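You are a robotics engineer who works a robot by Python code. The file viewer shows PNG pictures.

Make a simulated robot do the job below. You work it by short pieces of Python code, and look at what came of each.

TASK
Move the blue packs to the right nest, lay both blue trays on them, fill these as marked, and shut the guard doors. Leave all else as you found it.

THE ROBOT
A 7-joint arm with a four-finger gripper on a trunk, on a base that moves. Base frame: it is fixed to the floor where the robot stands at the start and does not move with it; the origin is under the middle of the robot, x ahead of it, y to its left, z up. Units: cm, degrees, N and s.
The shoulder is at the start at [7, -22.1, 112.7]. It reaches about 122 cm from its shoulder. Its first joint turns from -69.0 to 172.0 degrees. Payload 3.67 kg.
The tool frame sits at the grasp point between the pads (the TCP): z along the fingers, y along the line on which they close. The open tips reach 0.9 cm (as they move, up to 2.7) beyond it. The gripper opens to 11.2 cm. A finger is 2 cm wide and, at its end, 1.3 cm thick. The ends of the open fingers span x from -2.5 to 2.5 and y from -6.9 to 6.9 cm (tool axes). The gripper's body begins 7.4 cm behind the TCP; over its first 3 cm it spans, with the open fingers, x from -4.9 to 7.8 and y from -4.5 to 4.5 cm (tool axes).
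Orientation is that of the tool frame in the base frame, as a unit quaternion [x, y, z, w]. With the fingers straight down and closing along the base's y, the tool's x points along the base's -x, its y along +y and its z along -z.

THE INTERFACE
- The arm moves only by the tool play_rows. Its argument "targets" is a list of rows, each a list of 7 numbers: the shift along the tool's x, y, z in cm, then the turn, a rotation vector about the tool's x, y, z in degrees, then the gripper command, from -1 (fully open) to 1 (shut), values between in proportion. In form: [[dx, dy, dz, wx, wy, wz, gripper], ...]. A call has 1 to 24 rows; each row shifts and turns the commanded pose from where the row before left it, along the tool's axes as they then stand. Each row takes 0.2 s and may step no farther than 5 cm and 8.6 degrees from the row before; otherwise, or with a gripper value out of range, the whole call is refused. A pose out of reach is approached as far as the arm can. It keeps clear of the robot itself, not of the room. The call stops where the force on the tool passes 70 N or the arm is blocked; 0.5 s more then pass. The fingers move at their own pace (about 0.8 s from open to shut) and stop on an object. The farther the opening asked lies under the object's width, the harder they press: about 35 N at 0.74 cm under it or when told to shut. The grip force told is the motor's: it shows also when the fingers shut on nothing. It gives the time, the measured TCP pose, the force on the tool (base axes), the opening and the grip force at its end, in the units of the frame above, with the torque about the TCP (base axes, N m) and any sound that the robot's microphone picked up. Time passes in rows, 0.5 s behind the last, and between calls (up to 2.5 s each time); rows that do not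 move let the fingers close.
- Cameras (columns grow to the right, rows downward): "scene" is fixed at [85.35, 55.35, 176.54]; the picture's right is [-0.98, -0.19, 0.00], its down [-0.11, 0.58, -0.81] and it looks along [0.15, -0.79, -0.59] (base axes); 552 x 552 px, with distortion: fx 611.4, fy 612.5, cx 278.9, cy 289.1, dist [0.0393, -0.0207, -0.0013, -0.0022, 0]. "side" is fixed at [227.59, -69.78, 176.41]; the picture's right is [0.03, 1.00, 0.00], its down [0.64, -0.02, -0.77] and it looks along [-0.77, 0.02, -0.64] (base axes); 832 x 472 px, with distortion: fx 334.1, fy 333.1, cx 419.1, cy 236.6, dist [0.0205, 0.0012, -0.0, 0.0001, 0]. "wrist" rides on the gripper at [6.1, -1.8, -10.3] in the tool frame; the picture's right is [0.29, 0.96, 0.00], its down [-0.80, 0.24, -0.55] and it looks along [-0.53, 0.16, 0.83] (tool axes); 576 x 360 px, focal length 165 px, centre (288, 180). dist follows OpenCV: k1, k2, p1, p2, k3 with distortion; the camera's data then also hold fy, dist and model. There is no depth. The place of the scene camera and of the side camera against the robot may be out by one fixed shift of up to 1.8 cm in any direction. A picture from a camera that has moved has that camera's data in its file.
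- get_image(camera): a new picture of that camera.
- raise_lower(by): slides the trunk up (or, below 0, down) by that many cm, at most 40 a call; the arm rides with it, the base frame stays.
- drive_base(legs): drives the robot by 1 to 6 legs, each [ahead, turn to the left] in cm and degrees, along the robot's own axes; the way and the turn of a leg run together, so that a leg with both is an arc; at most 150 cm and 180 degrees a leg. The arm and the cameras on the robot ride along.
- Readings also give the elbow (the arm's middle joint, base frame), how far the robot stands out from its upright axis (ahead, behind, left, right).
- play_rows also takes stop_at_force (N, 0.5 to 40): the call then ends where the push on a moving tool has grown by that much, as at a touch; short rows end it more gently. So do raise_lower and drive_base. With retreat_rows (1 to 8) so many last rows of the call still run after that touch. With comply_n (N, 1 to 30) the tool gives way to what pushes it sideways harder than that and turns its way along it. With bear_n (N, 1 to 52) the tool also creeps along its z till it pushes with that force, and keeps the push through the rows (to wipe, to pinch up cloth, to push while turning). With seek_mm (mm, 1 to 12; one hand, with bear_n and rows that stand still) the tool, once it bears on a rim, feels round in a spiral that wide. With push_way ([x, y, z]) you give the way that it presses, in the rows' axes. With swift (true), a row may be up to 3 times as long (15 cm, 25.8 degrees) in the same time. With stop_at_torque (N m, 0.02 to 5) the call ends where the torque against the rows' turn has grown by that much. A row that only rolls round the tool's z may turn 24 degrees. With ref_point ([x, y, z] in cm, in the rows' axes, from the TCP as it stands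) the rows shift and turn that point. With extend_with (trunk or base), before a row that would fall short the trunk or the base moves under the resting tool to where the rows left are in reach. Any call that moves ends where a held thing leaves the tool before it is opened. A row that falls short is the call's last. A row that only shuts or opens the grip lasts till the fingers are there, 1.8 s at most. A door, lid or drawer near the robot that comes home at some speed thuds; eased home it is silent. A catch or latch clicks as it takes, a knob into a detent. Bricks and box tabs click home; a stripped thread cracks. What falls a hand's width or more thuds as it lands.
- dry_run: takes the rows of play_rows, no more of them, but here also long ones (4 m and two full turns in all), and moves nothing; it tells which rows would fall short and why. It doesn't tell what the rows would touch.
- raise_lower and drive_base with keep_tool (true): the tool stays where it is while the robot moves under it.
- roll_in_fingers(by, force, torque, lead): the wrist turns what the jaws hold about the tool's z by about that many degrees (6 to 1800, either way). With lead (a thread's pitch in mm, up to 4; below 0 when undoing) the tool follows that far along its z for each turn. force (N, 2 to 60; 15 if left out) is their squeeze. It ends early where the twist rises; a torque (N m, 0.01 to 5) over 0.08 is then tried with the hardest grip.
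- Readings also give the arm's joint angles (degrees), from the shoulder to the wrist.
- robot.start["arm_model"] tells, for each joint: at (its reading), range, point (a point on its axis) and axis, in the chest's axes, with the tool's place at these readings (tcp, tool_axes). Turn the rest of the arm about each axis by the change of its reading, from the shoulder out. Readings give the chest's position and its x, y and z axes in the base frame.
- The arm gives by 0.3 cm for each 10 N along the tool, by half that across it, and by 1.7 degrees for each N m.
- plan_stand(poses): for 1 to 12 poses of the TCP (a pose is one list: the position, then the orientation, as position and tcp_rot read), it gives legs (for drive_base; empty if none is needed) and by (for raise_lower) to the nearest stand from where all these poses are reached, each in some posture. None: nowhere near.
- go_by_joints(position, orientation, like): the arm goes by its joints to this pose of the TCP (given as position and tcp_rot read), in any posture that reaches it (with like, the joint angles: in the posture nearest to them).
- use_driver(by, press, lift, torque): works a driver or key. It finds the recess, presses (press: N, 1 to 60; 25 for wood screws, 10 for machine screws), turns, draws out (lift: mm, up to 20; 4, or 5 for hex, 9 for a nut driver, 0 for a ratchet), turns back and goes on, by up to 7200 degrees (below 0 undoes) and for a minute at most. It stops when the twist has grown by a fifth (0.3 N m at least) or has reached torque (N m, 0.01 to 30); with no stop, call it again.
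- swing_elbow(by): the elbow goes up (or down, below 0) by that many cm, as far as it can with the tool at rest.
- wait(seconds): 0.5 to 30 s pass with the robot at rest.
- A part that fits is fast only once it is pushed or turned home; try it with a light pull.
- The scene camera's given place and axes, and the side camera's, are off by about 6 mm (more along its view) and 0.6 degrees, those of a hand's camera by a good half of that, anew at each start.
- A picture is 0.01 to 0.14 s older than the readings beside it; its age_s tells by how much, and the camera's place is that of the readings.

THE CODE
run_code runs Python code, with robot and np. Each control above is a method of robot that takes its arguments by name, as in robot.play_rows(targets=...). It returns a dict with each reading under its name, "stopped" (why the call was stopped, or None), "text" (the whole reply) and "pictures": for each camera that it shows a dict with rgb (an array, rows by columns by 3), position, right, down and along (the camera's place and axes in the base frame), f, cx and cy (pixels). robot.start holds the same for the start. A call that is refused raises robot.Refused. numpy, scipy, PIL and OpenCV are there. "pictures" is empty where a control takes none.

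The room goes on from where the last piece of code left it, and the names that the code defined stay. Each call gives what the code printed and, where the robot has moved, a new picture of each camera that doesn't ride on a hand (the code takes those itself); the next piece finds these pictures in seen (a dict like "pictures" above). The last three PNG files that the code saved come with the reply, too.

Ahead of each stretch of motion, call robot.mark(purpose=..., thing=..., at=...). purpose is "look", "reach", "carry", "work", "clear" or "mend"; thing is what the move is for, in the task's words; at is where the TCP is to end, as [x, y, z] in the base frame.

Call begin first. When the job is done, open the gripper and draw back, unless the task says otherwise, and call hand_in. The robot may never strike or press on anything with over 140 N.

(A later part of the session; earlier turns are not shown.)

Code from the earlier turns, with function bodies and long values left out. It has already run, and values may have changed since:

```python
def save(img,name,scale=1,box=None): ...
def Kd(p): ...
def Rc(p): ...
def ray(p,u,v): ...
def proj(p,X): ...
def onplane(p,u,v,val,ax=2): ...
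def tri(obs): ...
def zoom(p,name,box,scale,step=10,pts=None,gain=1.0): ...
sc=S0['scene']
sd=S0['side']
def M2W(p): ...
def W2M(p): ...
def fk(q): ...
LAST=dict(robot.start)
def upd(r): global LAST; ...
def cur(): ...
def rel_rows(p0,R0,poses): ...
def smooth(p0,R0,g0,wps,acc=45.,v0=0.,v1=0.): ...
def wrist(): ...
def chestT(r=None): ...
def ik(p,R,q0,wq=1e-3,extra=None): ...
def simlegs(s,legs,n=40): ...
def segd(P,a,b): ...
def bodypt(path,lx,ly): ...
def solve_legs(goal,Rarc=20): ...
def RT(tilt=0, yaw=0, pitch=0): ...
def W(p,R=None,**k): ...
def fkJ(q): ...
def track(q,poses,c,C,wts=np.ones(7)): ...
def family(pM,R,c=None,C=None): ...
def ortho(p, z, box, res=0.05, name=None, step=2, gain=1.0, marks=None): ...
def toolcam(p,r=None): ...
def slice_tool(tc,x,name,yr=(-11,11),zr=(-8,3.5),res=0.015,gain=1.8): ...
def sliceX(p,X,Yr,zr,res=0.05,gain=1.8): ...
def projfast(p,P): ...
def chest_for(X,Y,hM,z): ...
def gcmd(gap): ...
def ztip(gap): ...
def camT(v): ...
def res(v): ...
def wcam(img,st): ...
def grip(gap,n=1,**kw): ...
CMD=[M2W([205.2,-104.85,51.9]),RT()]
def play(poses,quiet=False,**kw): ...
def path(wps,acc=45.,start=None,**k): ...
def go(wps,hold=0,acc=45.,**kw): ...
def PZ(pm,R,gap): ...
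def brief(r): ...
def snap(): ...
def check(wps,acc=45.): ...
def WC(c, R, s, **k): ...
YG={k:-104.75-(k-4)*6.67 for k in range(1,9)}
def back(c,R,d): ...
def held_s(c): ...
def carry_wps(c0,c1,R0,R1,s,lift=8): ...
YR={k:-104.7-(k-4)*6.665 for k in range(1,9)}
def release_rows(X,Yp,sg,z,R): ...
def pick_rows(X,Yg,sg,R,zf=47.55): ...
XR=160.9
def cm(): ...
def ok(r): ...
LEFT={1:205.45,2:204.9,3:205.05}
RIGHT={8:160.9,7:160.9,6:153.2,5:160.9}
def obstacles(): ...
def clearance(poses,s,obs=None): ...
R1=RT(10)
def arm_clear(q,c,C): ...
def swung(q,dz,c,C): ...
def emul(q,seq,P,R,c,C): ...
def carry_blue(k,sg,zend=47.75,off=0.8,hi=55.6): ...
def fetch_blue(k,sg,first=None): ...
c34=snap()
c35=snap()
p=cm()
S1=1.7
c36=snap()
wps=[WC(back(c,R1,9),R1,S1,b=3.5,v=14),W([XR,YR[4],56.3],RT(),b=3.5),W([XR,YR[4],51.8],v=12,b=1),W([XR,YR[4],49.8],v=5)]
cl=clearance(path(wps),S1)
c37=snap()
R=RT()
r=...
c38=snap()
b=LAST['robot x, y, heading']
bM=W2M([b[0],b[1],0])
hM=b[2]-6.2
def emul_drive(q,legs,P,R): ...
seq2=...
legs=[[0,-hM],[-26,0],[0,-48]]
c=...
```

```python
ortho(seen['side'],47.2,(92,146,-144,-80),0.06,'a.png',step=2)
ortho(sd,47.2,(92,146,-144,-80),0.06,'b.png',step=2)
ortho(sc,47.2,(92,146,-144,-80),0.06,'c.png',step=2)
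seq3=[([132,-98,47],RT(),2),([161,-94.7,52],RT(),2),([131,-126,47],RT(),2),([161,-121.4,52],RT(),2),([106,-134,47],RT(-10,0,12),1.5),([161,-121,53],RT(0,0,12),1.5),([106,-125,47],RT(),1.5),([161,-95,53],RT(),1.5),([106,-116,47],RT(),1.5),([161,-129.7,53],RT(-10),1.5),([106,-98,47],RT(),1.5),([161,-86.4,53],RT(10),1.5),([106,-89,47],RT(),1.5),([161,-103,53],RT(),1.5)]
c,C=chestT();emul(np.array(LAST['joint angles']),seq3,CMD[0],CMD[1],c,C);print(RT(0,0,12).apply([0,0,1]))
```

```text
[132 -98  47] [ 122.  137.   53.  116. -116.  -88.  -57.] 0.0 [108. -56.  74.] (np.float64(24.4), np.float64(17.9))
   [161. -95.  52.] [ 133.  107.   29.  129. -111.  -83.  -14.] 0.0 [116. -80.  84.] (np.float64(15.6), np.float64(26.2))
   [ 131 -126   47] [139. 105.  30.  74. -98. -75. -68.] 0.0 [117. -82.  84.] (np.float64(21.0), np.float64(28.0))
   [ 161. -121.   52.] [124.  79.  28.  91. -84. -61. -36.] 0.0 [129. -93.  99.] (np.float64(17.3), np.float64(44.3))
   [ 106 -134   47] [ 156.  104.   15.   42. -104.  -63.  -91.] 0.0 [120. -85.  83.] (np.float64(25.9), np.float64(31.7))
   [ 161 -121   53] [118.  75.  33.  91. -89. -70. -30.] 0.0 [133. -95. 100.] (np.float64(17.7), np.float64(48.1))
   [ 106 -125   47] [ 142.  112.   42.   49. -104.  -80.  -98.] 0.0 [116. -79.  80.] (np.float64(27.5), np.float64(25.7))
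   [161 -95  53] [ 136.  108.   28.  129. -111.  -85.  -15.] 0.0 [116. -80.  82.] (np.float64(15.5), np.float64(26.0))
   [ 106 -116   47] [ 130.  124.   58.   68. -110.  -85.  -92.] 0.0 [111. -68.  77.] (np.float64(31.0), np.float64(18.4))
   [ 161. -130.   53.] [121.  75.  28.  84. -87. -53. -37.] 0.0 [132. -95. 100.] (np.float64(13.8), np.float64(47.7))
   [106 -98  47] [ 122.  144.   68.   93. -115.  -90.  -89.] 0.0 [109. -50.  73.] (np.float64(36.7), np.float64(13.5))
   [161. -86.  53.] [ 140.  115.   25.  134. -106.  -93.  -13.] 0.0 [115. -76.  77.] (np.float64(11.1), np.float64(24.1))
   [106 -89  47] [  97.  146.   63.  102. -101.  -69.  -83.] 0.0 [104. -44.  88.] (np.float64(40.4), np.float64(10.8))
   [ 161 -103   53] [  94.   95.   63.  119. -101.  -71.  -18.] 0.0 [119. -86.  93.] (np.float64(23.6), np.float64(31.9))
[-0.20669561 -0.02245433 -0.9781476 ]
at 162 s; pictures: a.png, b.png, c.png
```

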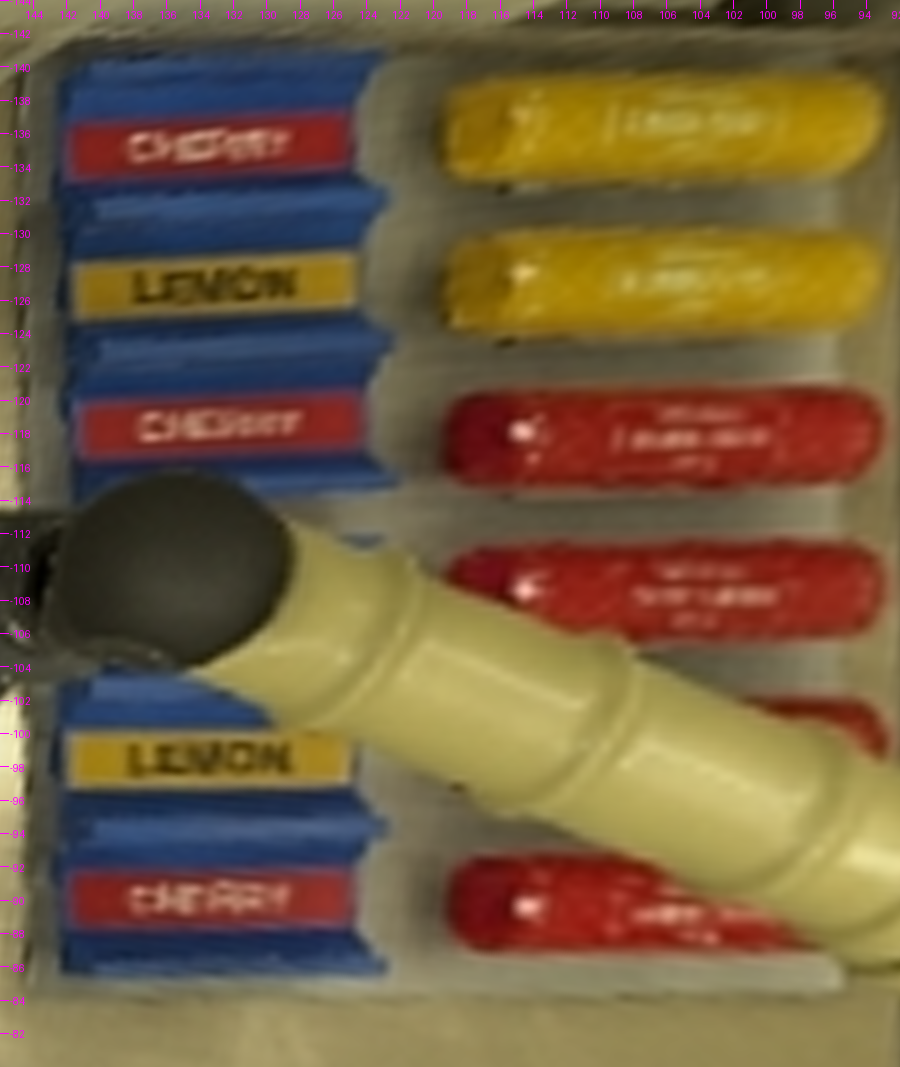

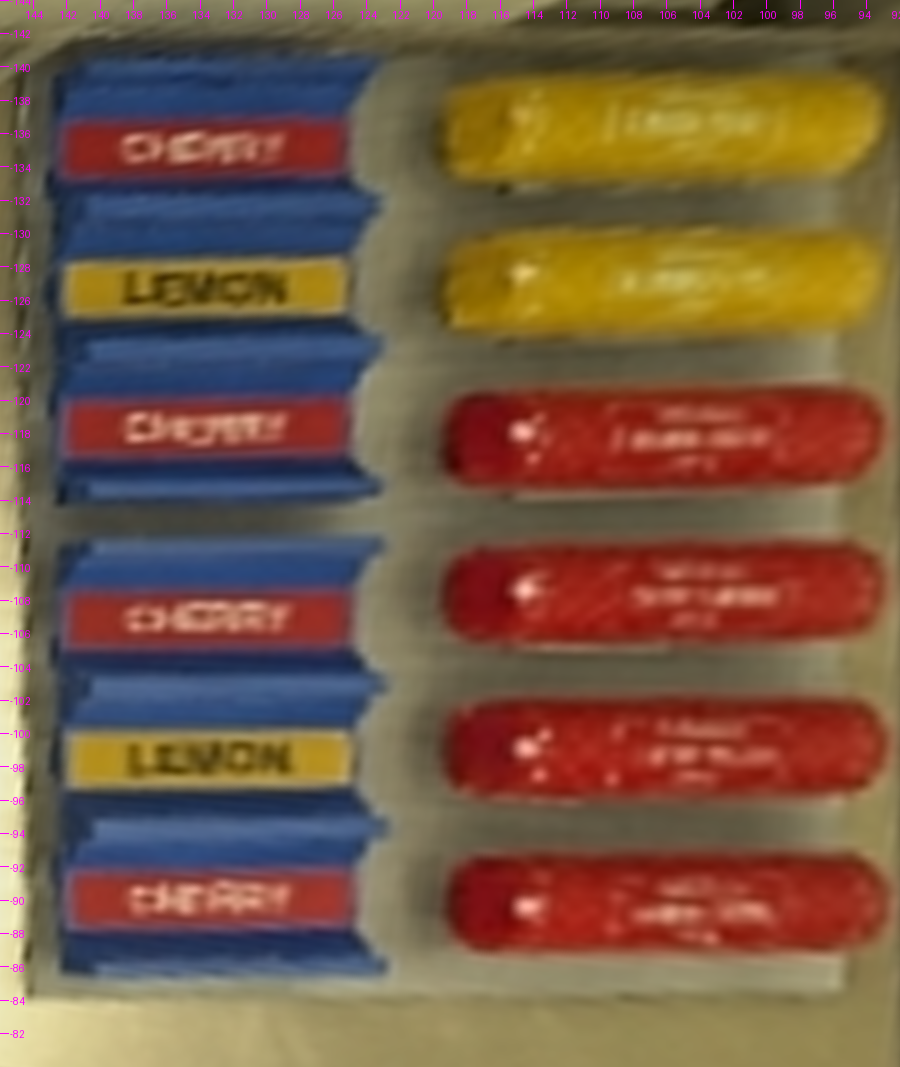

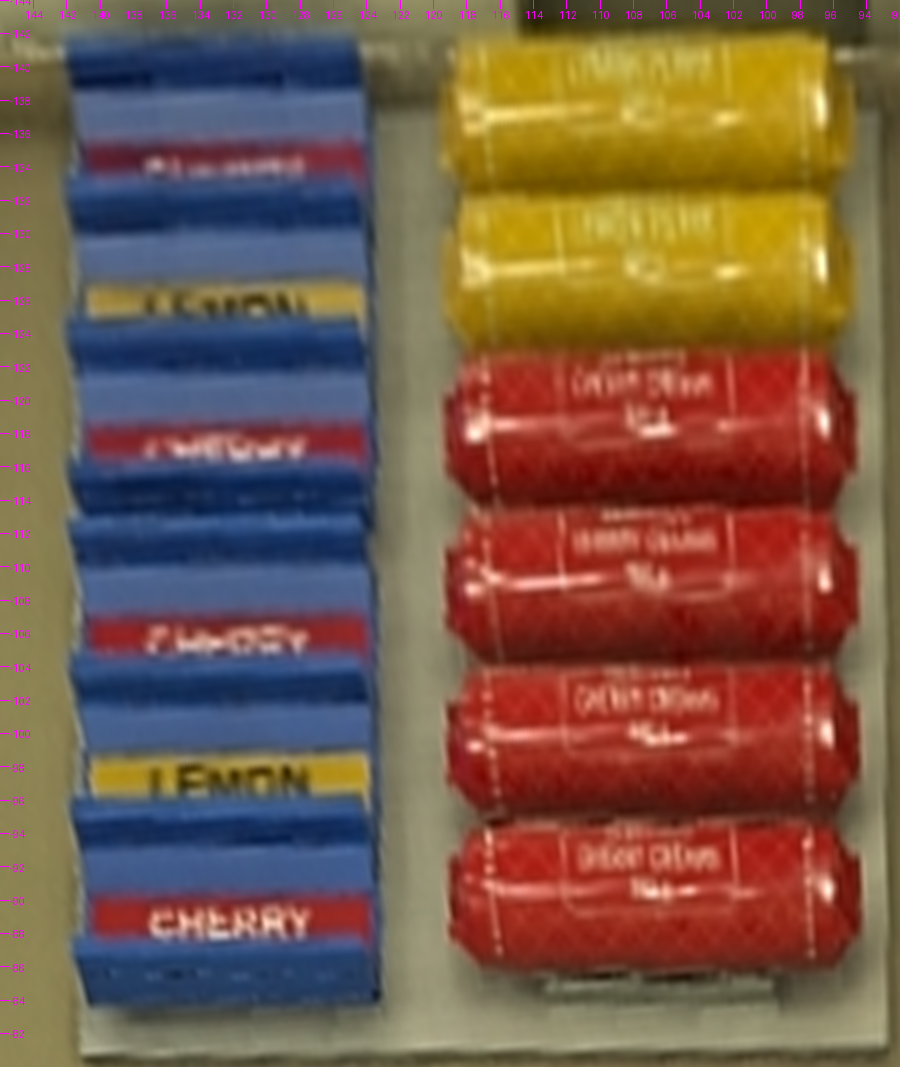

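```python
for legs in ([[-4,35],[-28,0],[6,-40]],[[0,43],[-27,0],[0,-46]]):
    print(legs);q=np.array(LAST['joint angles'])
    q,c,C=emul_drive(q,legs,CMD[0],CMD[1])
    q=swung(q,121-(c+C@fk(q)[2][3])[2],c,C);print('   swung',q.round(0))
    emul(q,seq3[4:5]+[([106,-135.5,47],RT(-5),1.5)]+seq3[7:],CMD[0],CMD[1],c,C)
```

```text
[[-4, 35], [-28, 0], [6, -40]]
   base 166 -28 -43 [ 129.  103.   41.  119. -102.  -85.  -23.] 0.0 [117. -82.  87.] (np.float64(24.7), np.float64(27.9))
   base 162 -26 -8 [ 104.  147.   75.  119. -104.  -89.  -35.] 0.0 [122. -74.  84.] (np.float64(20.7), np.float64(30.1))
   base 134 -22 -8 [ 114.  117.   62.  108. -102.  -88.  -14.] 0.0 [113. -90.  85.] (np.float64(26.6), np.float64(28.7))
   base 140 -25 -48 [107.  57.  53. 102. -85. -66.  -8.] 0.0 [116. -95. 101.] (np.float64(29.0), np.float64(29.2))
   swung [129.  28.   6. 102. -44. -33. -28.]
   [ 106 -134   47] [113.  61.   2.  60. -51. -39. -69.] 0.0 [110. -93. 101.] (np.float64(38.4), np.float64(25.2))
   [ 106. -136.   47.] [103.  66.  17.  48. -36. -49. -89.] 0.0 [107. -93.  96.] (np.float64(42.6), np.float64(23.5))
   [161 -95  53] [126.  20.   6. 111. -50. -21. -13.] 0.0 [142. -88. 120.] (np.float64(17.8), np.float64(39.7))
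   [ 106 -116   47] [155.  73. -28.  86. -60. -41. -67.] 0.0 [ 96. -85. 106.] (np.float64(47.6), np.float64(13.0))
   [ 161. -130.   53.] [107.  31.  18.  62. -45. -43. -42.] 0.0 [137. -95. 105.] (np.float64(13.8), np.float64(38.5))
   [106 -98  47] [156.  58. -48. 112. -58. -14. -60.] 0.0 [102. -84. 117.] (np.float64(46.7), np.float64(16.7))
   [161. -86.  53.] [126.  18.   7. 116. -31. -22. -28.] 0.0 [144. -87. 121.] (np.float64(13.8), np.float64(39.8))
   [106 -89  47] [146.  51. -51. 122. -59.   2. -57.] 0.0 [108. -87. 119.] (np.float64(43.9), np.float64(22.4))
   [ 161 -103   53] [124.  21.   4. 101. -36. -26. -31.] 0.0 [142. -89. 119.] (np.float64(25.2), np.float64(39.6))
[[0, 43], [-27, 0], [0, -46]]
   base 166 -28 -43 [ 129.  103.   41.  119. -102.  -85.  -23.] 0.0 [117. -82.  87.] (np.float64(24.7), np.float64(27.9))
   base 166 -28 0 [ 54. 147.  68. 118. -77. -40. -42.] 0.0 [138. -81. 118.] (np.float64(29.0), np.float64(47.3))
   base 139 -28 0 [ 46. 127.  91. 118. -81. -47. -12.] 0.0 [125. -94. 114.] (np.float64(29.0), np.float64(40.3))
   base 139 -28 -46 [  56.   62.  119.  106. -105.  -92.   -6.] 0.0 [112. -96.  81.] (np.float64(27.6), np.float64(27.1))
   swung [130.  32.   8. 106. -53. -33. -19.]
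   [ 106 -134   47] [122.  66.  -3.  67. -62. -38. -61.] 0.0 [106. -95. 103.] (np.float64(38.4), np.float64(23.9))
   [ 106. -136.   47.] [114.  72.  12.  57. -46. -47. -82.] 0.0 [104. -94.  98.] (np.float64(42.9), np.float64(21.9))
   [161 -95  53] [126.  24.   8. 114. -63. -23.  -0.] 0.0 [141. -92. 120.] (np.float64(17.8), np.float64(38.3))
   [ 106 -116   47] [159.  69. -38.  91. -56. -35. -67.] 0.0 [ 97. -88. 109.] (np.float64(45.9), np.float64(16.0))
   [ 161. -130.   53.] [111.  31.  12.  69. -44. -38. -39.] 0.0 [138. -97. 108.] (np.float64(13.8), np.float64(37.8))
   [106 -98  47] [154.  56. -52. 116. -54.  -8. -62.] 0.0 [104. -89. 118.] (np.float64(46.0), np.float64(20.6))
   [161. -86.  53.] [127.  16.   5. 119. -28. -18. -28.] 0.0 [146. -88. 122.] (np.float64(13.8), np.float64(38.5))
   [106 -89  47] [144.  50. -54. 126. -56.   8. -59.] 0.0 [111. -91. 118.] (np.float64(43.9), np.float64(24.4))
   [ 161 -103   53] [125.  19.   1. 105. -33. -22. -31.] 0.0 [144. -91. 120.] (np.float64(25.2), np.float64(38.5))
at 162 s; pictures: none, as the robot has not moved
```

```python
legs=[[-3,32],[-29,0],[8,-38]];print(simlegs([bM[0],bM[1],hM],legs)[40::40].round(1))
robot.mark(purpose='reach',thing='blue trays (base shifted toward them)',at=LAST['position'])
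r=upd(robot.drive_base(legs=legs,keep_tool=True));brief(r)
b=LAST['robot x, y, heading'];bM=W2M([b[0],b[1],0]);hM=b[2]-6.2;print(bM,hM)
```

```text
[[163.  -26.5 -11.4]
 [134.6 -20.8 -11.4]
 [141.4 -24.8 -49.4]]
t 178.9 stop None | M [ 158.69 -104.77   60.  ] F [0.6, 0.0, 0.1] Mo [-0.01, 0.0, 0.0] gap 8.95 gf 0.0
   q [116.6, 53.1, 38.1, 102.7, -79.0, -58.1, -10.2] elbowM [119. -94. 107.] base [143.94, -8.8, -43.2] chest z 94.74 
[142.14769542 -24.29395574   0.        ] -49.400000000000006
at 179 s; pictures: scene, side
```

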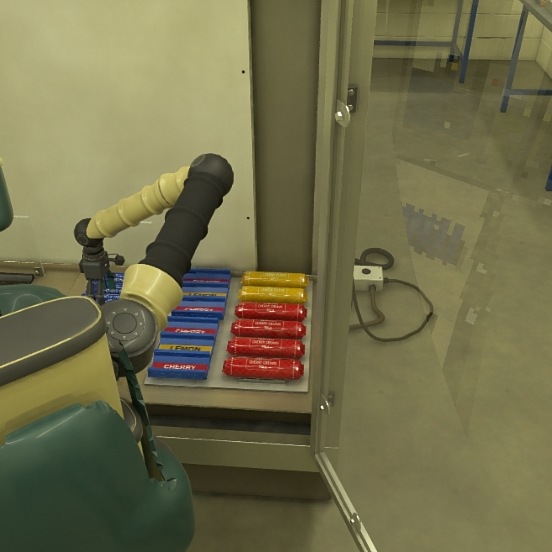

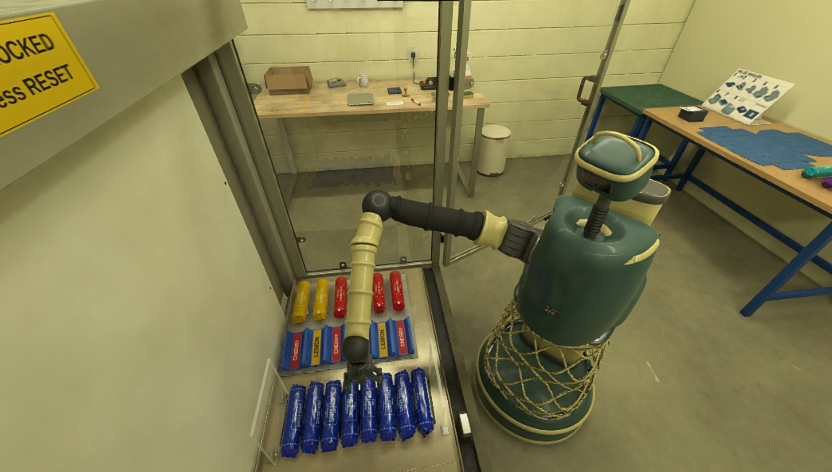

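```python
c,C=chestT();q=np.array(LAST['joint angles'])
for dz in (0,16):
    print(dz);emul(swung(q,dz,c,C),[seq3[2],([106,-135.5,47],RT(-5),1.5)]+seq3[7:],CMD[0],CMD[1],c,C)
r=upd(robot.swing_elbow(by=16));brief(r)
c39=snap();ortho(c39,46.0,(146,178,-138,-78),0.05,'b.png',step=2,gain=1.4);
```

```text
0
   [ 131 -126   47] [105.  66.  36.  73. -69. -55. -52.] 0.0 [109. -92.  98.] (np.float64(21.0), np.float64(25.0))
   [ 106. -136.   47.] [ 93.  71.  40.  46. -53. -54. -85.] 0.0 [106. -91.  93.] (np.float64(41.8), np.float64(22.1))
   [161 -95  53] [111.  51.  41. 112. -90. -55.   6.] 0.0 [122. -95. 104.] (np.float64(17.8), np.float64(33.3))
   [ 106 -116   47] [134. 103.  30.  85. -97. -72. -62.] 0.0 [ 88. -74.  86.] (np.float64(46.8), np.float64(2.5))
   [ 161. -130.   53.] [101.  42.  42.  64. -71. -53. -34.] 0.0 [131. -96. 100.] (np.float64(13.8), np.float64(37.9))
   [106 -98  47] [ 129.  128.   46.  110. -115.  -88.  -57.] 0.0 [ 83. -56.  74.] (np.float64(46.7), np.float64(0.0))
   [161. -86.  53.] [114.  47.  35. 117. -78. -49.   4.] 0.0 [124. -95. 107.] (np.float64(13.8), np.float64(34.7))
   [106 -89  47] [ 125.  138.   49.  121. -119.  -91.  -57.] 0.0 [ 83. -47.  72.] (np.float64(43.8), np.float64(0.0))
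   [ 161 -103   53] [115.  46.  32. 102. -78. -49.  -7.] 0.0 [125. -95. 107.] (np.float64(25.2), np.float64(35.1))
16
   [ 131 -126   47] [116.  49.   1.  73. -32. -39. -69.] 0.0 [121. -95. 106.] (np.float64(21.0), np.float64(33.0))
   [ 106. -136.   47.] [102.  63.  10.  46. -26. -49. -94.] 0.0 [110. -93.  96.] (np.float64(40.9), np.float64(26.0))
   [161 -95  53] [127.  13.  -1. 112. -28. -16. -33.] 0.0 [148. -85. 122.] (np.float64(17.8), np.float64(41.8))
   [ 106 -116   47] [145.  66. -27.  85. -45. -35. -77.] 0.0 [102. -87. 108.] (np.float64(46.5), np.float64(17.8))
   [ 161. -130.   53.] [109.  26.   7.  64. -31. -38. -50.] 0.0 [142. -94. 107.] (np.float64(13.8), np.float64(40.8))
   [106 -98  47] [155.  58. -48. 110. -51. -14. -68.] 0.0 [103. -84. 117.] (np.float64(46.7), np.float64(17.9))
   [161. -86.  53.] [127.  17.   5. 117. -27. -20. -33.] 0.0 [145. -86. 122.] (np.float64(13.8), np.float64(41.6))
   [106 -89  47] [149.  53. -53. 121. -55.  -1. -63.] 0.0 [108. -85. 119.] (np.float64(43.9), np.float64(21.5))
   [ 161 -103   53] [124.  20.   2. 102. -31. -24. -36.] 0.0 [144. -88. 119.] (np.float64(25.2), np.float64(41.4))
t 180.9 stop None | M [ 158.73 -104.74   60.02] F [-0.4, -0.1, -0.1] Mo [-0.02, -0.01, -0.01] gap 8.95 gf 0.0
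   q [130.0, 23.2, 0.8, 102.7, -32.3, -29.2, -38.0] elbowM [139. -87. 123.] base [143.94, -8.8, -43.2] chest z 94.55
at 181 s; pictures: scene, side, b.png
```

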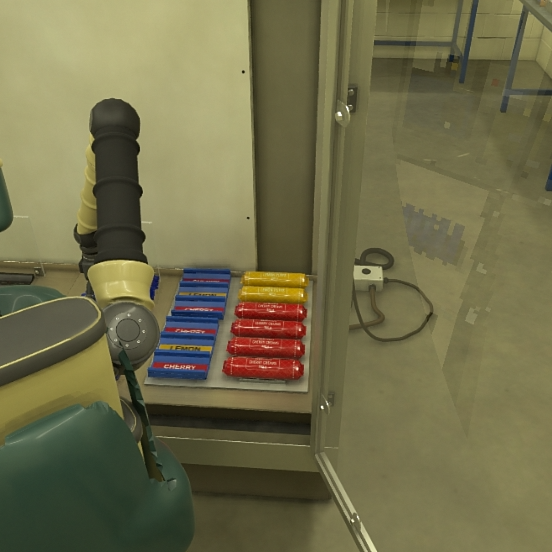

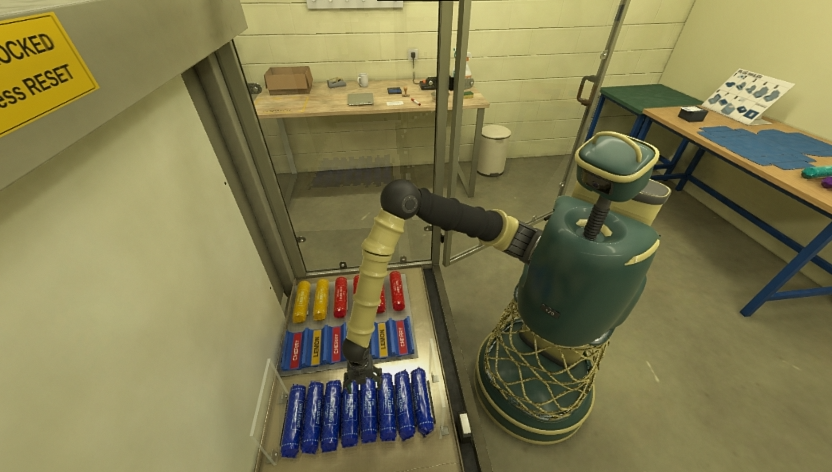

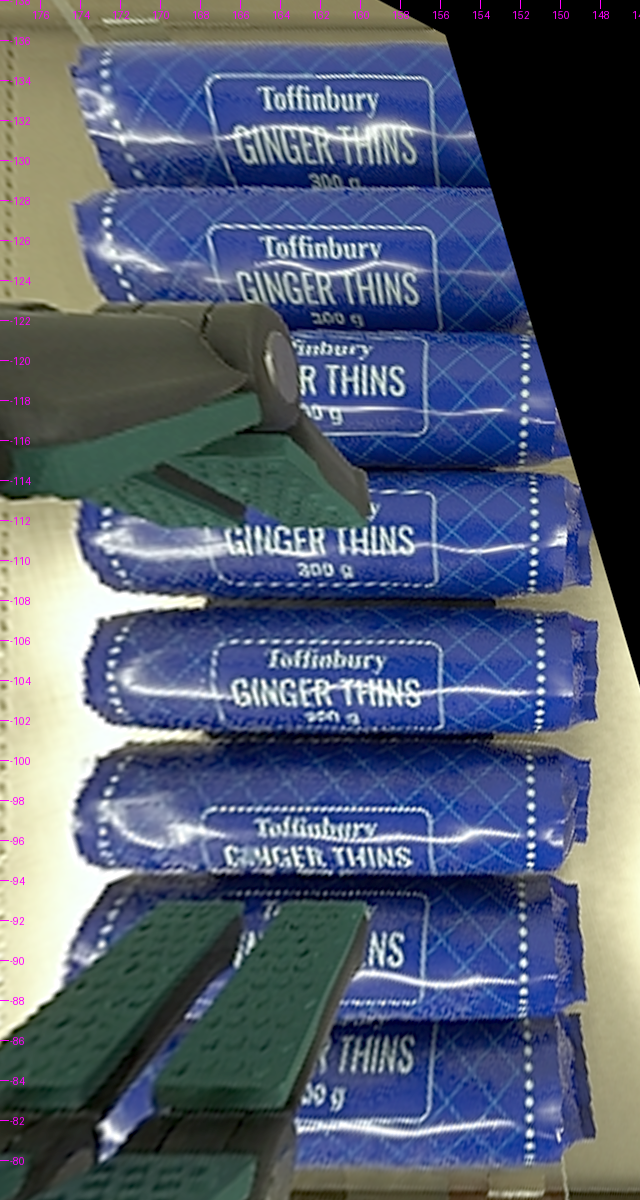

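```python
CMD[0]=M2W([158.72,-104.74,60.0]);CMD[1]=RT()
robot.mark(purpose='reach',thing='blue tray (back)',at=list(M2W([131.4,-126.2,47.9])))
wps=[W([135,-123,58],RT(0,1.5),g=gcmd(10.6),b=8),W([131.4,-126.2,54],RT(0,1.8))]
assert check(wps);r=go(wps)
c40=snap();save(c40['rgb'],'a.png',2);ortho(c40,47.3,(120,146,-143,-100),0.04,'b.png',step=1,gain=1.3);print(W2M(c40['position']))
```

```text
model: n 10 q [122.  50.   0.  75. -37. -43. -68.] err 0.0 elbow [119. -94. 109.] min z 109 | dry: every row is in reach
t 183.4 stop None | M [ 131.32 -126.26   53.72] F [0.4, 0.3, -0.5] Mo [0.01, 0.01, 0.01] gap 10.58 gf 0.0
   q [121.5, 49.2, -0.3, 74.8, -35.0, -43.1, -68.5] elbowM [120. -94. 109.] base [143.94, -8.8, -43.2] chest z 94.68 
   meas-cmd [-0.08 -0.06 -0.28] [ 0.5 -0.1 -0.3]
[ 125.6465492  -128.68853757   63.76900938]
at 183 s; pictures: scene, side, a.png, b.png
```

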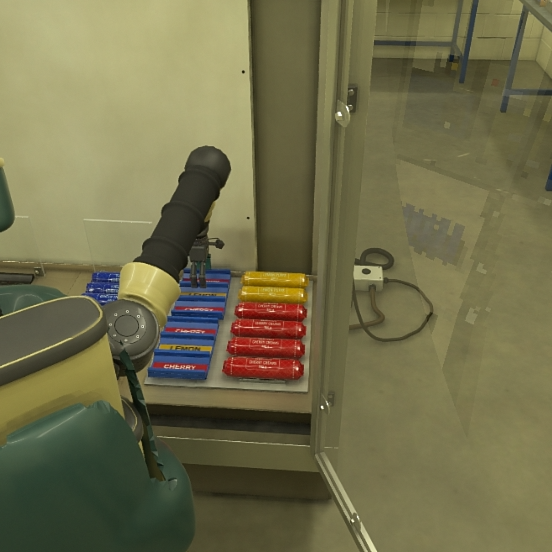

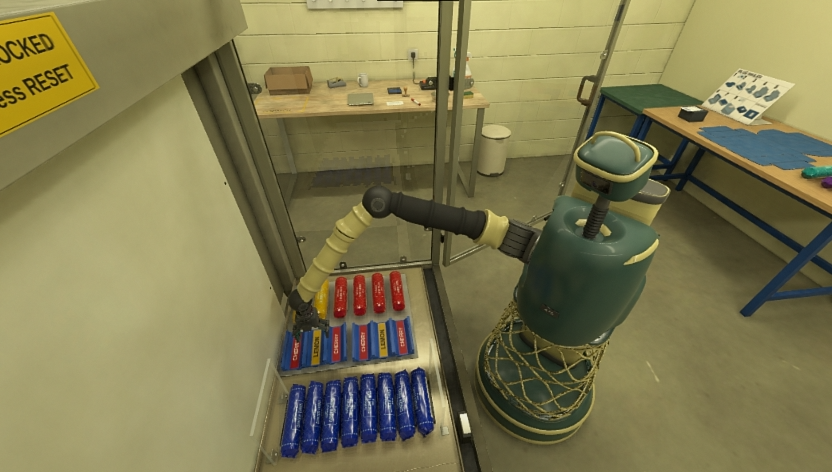

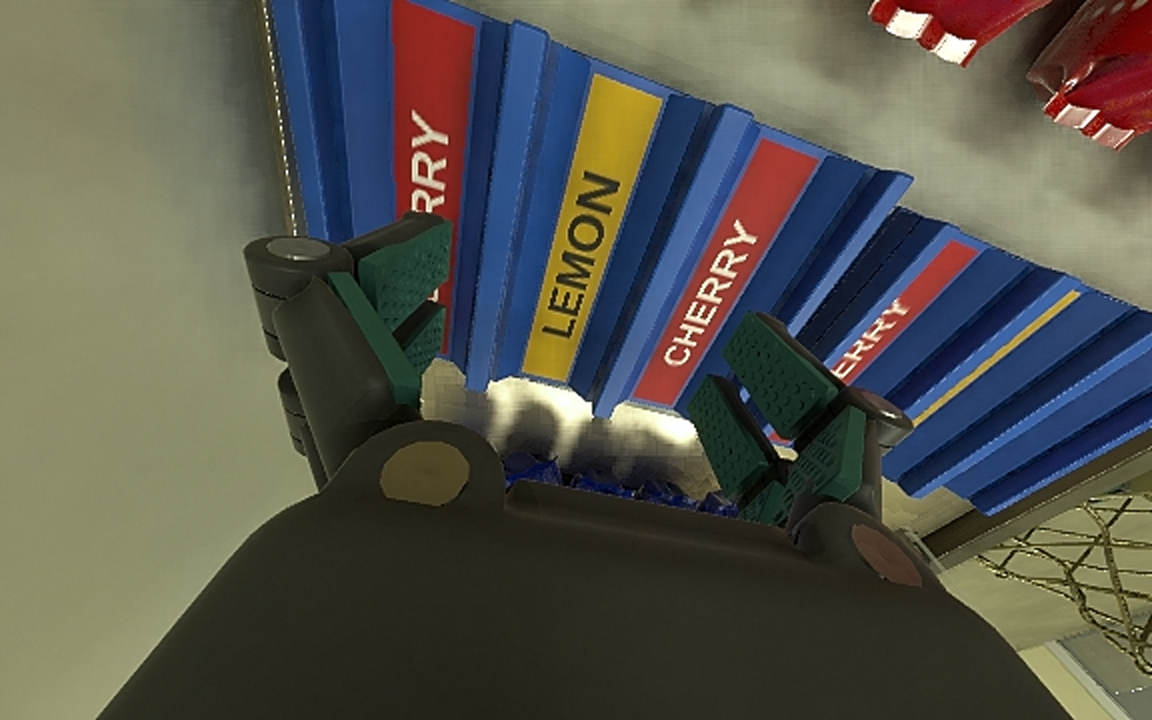

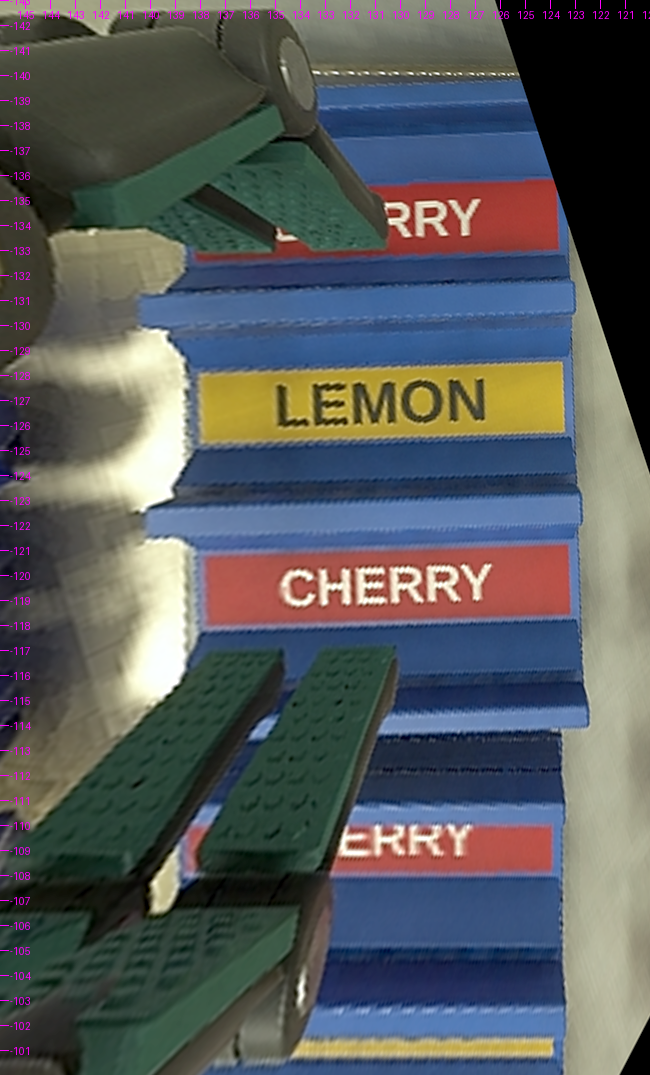

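```python
CMD[0]=CMD[0]+M2W([-0.05,-0.03,-0.18])
Rt2=RT(0,1.8)
r=go([W([131.45,-126.65,50.5],Rt2,v=10,b=1),W([131.45,-126.65,47.95],v=5)]);assert ok(r) and r['wrist_force'][2]<8
r=play([(CMD[0],CMD[1],gcmd(9.0))])
c41=snap();save(c41['rgb'],'a.png',2)
```

```text
t 185.2 stop None | M [ 131.31 -126.58   47.85] F [0.0, 1.4, -0.5] Mo [0.02, 0.01, 0.02] gap 10.58 gf 0.0
   q [113.3, 49.3, 3.6, 70.9, -33.4, -40.6, -70.0] elbowM [121. -95. 105.] base [143.94, -8.8, -43.2] chest z 94.67 
   meas-cmd [-0.14  0.07 -0.1 ] [ 0.4 -0.1 -0.3]
t 185.8 stop None | M [ 131.27 -126.57   47.88] F [1.2, -0.1, 0.4] Mo [-0.16, 0.19, 0.05] gap 9.93 gf 29.6
   q [113.4, 49.3, 3.6, 71.0, -33.4, -40.6, -70.0] elbowM [121. -95. 105.] base [143.94, -8.8, -43.2] chest z 94.67 {'mean force': [0.11, 0.27, 0.49]}
   meas-cmd [-0.18  0.08 -0.07] [ 0.4 -0.1 -0.3]
at 186 s; pictures: scene, side, a.png
```

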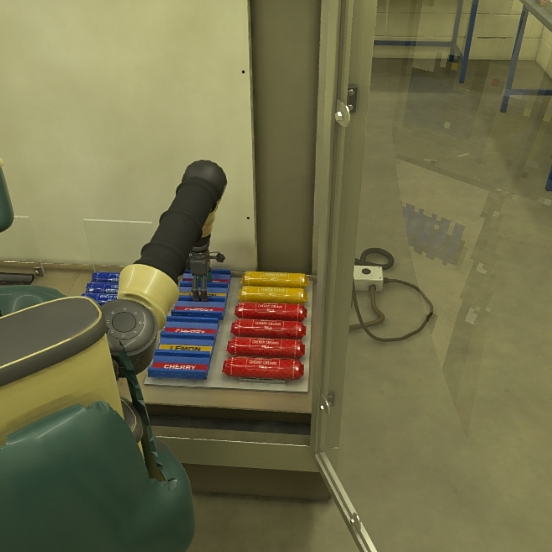

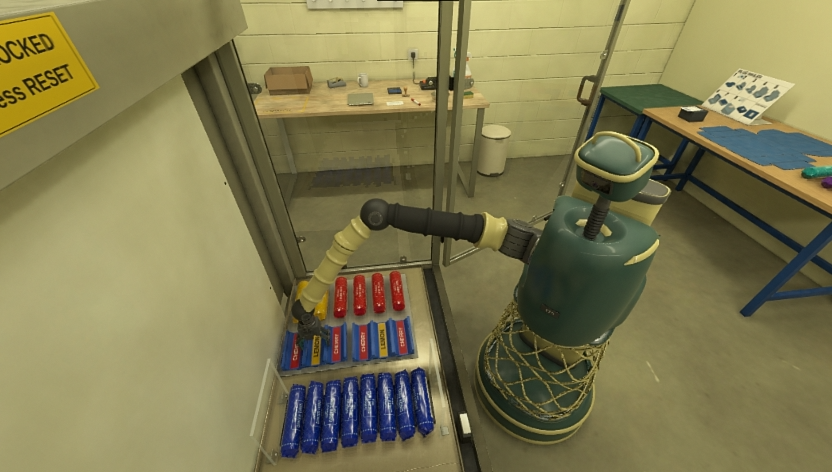

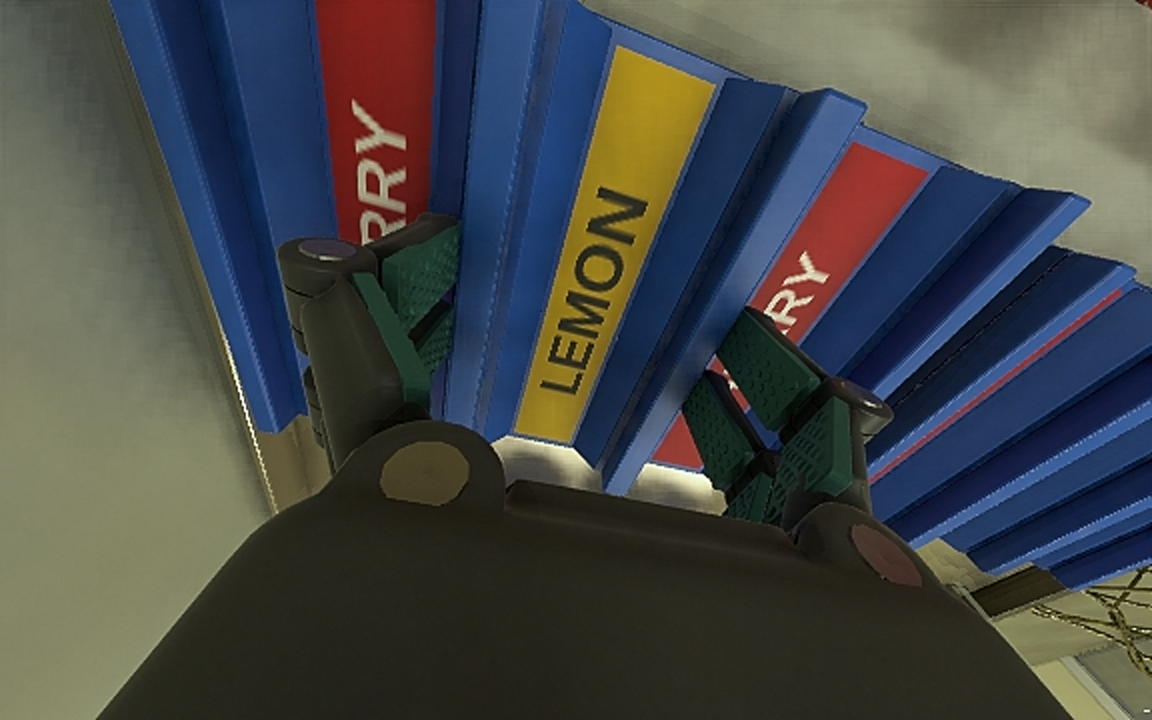

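```python
ortho(c41,47.05,(120,146,-143,-108),0.03,'a.png',step=1,gain=1.3);print(W2M(c41['position']))
for a,b in (((361,52),(414,44)),((376.5,56.5),(432.5,52)),((296.5,37),(309,22.5)),((330.5,48.5),(357,42.5)),((261.5,186),(257,215.5))):
    X,e=tri([(c40,*a),(c41,*b)]);print(W2M(X).round(2),e)
zoom(c41,'b.png',(280,0,576,180),4,gain=1.3)
```

```text
[ 125.59400889 -128.97447198   57.93430573]
[ 122.97 -123.69   48.2 ] [0.04, 0.04]
[ 122.67 -122.03   47.22] [0.04, 0.04]
[ 123.6  -128.54   47.45] [0.01, 0.01]
[ 123.16 -125.47   45.48] [0.01, 0.01]
[ 140.78 -127.8    43.8 ] [0.05, 0.05]
at 186 s; pictures: a.png, b.png
```

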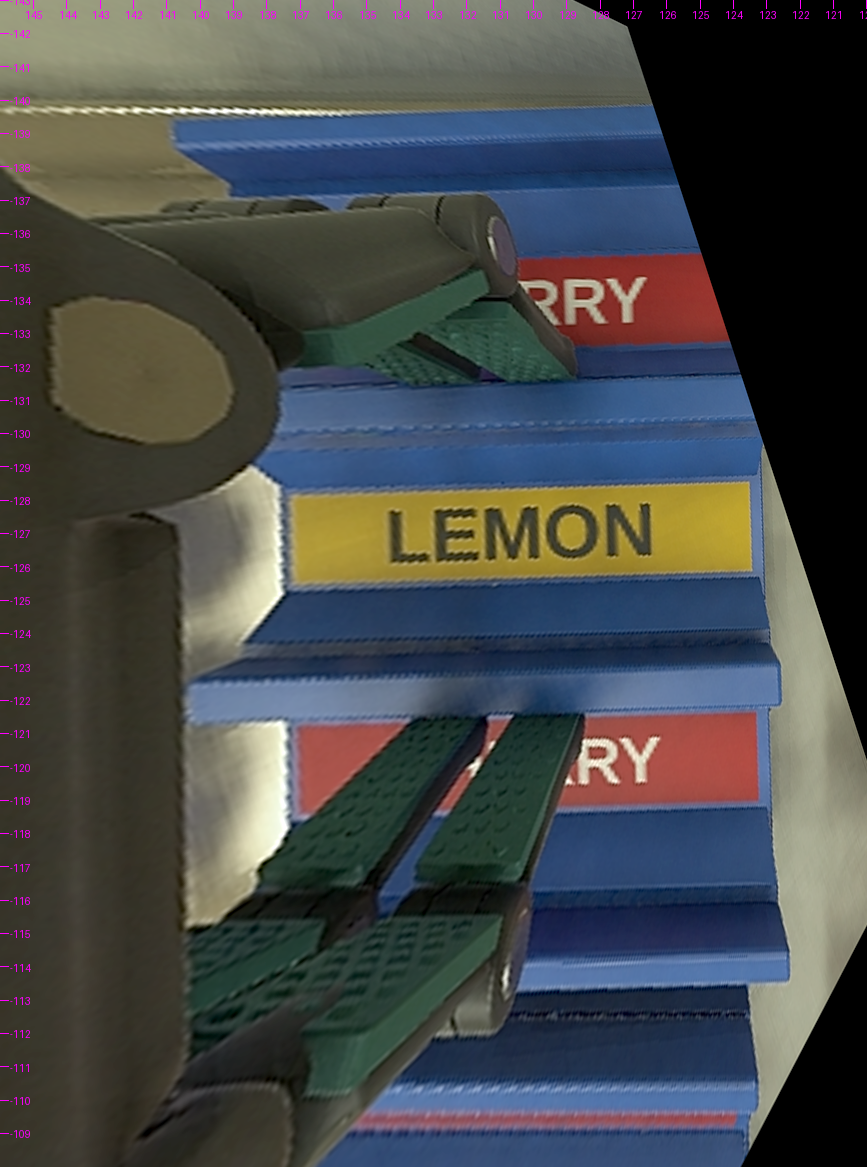

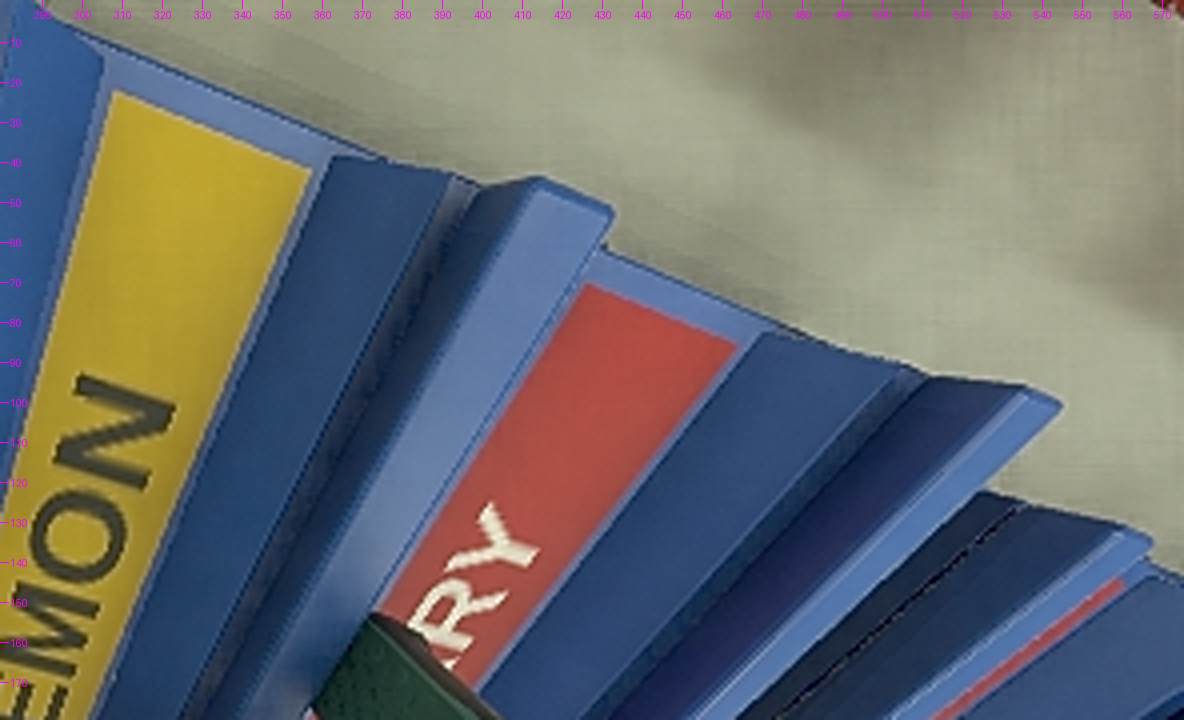

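```python
CMD[0]=CMD[0]+M2W([-0.1,0.05,-0.05])
YT2=-121.35;YT1=-94.5
robot.mark(purpose='carry',thing='blue tray (onto the blue packs)',at=list(M2W([160.8,YT2,52.9])))
wps=[W([131.35,-126.2,54],Rt2,v=9,b=3),W([133.5,-120.6,56.5],RT(0,0.3),v=14,b=4),W([160.8,YT2+0.1,56.5],RT(0,0.2),v=20,b=2),W([160.8,YT2,54.6],v=8)]
assert check(wps);r=go(wps)
c42=snap();save(c42['rgb'],'a.png',2)
```

```text
model: n 14 q [114.  28.   8.  73. -28. -43. -51.] err 0.0 elbow [140. -93. 110.] min z 106 | dry: every row is in reach
t 189.0 stop None | M [ 160.86 -121.3    54.56] F [-0.4, -0.2, -2.0] Mo [0.02, 0.01, -0.03] gap 9.93 gf 29.3
   q [113.6, 28.1, 9.0, 72.8, -28.7, -43.2, -50.3] elbowM [139. -93. 110.] base [143.94, -8.8, -43.2] chest z 94.56 
   meas-cmd [ 0.06  0.05 -0.04] [ 0.3  0.  -0.1]
at 189 s; pictures: scene, side, a.png
```

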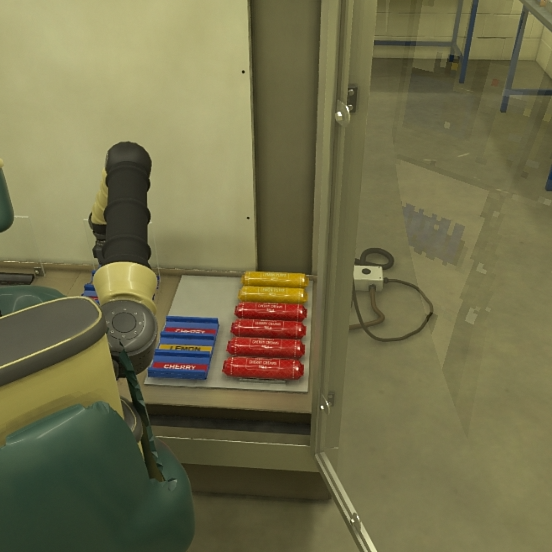

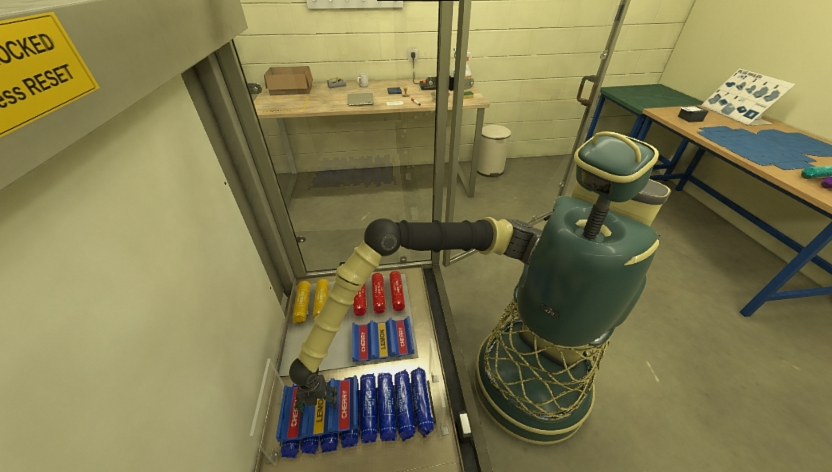

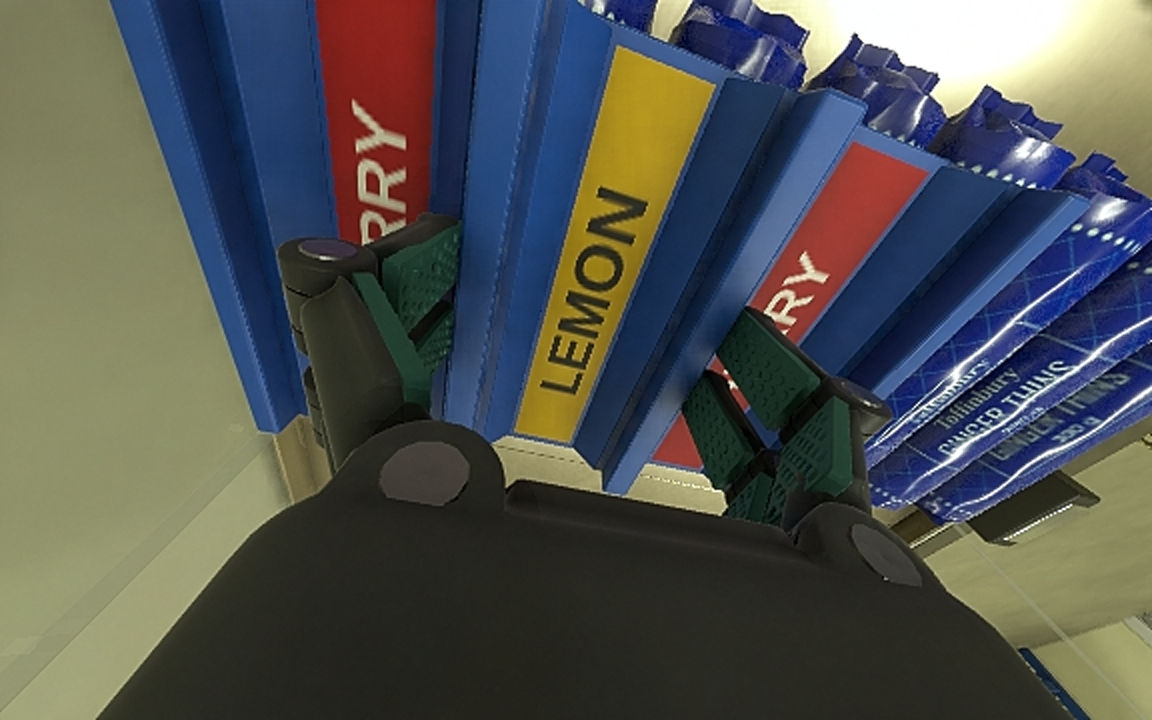

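```python
r=go([W([160.8,YT2,52.0],v=2.4)],stop_at_force=6)
c43=snap();save(c43['rgb'],'a.png',2)
```

```text
t 190.7 stop stopped in row 6: the force on the tool changed by as much as was asked; the commanded pose now lies on the row's line, as far along as the tool got | M [ 160.78 -121.36   52.73] F [-0.6, -0.4, -2.2] Mo [0.02, -0.03, 0.0] gap 9.93 gf 29.1
   q [111.8, 28.0, 9.4, 71.8, -28.5, -42.5, -50.7] elbowM [140. -94. 108.] base [143.94, -8.8, -43.2] chest z 94.55 
   meas-cmd [0. 0. 0.] [0. 0. 0.]
at 191 s; pictures: scene, side, a.png
```

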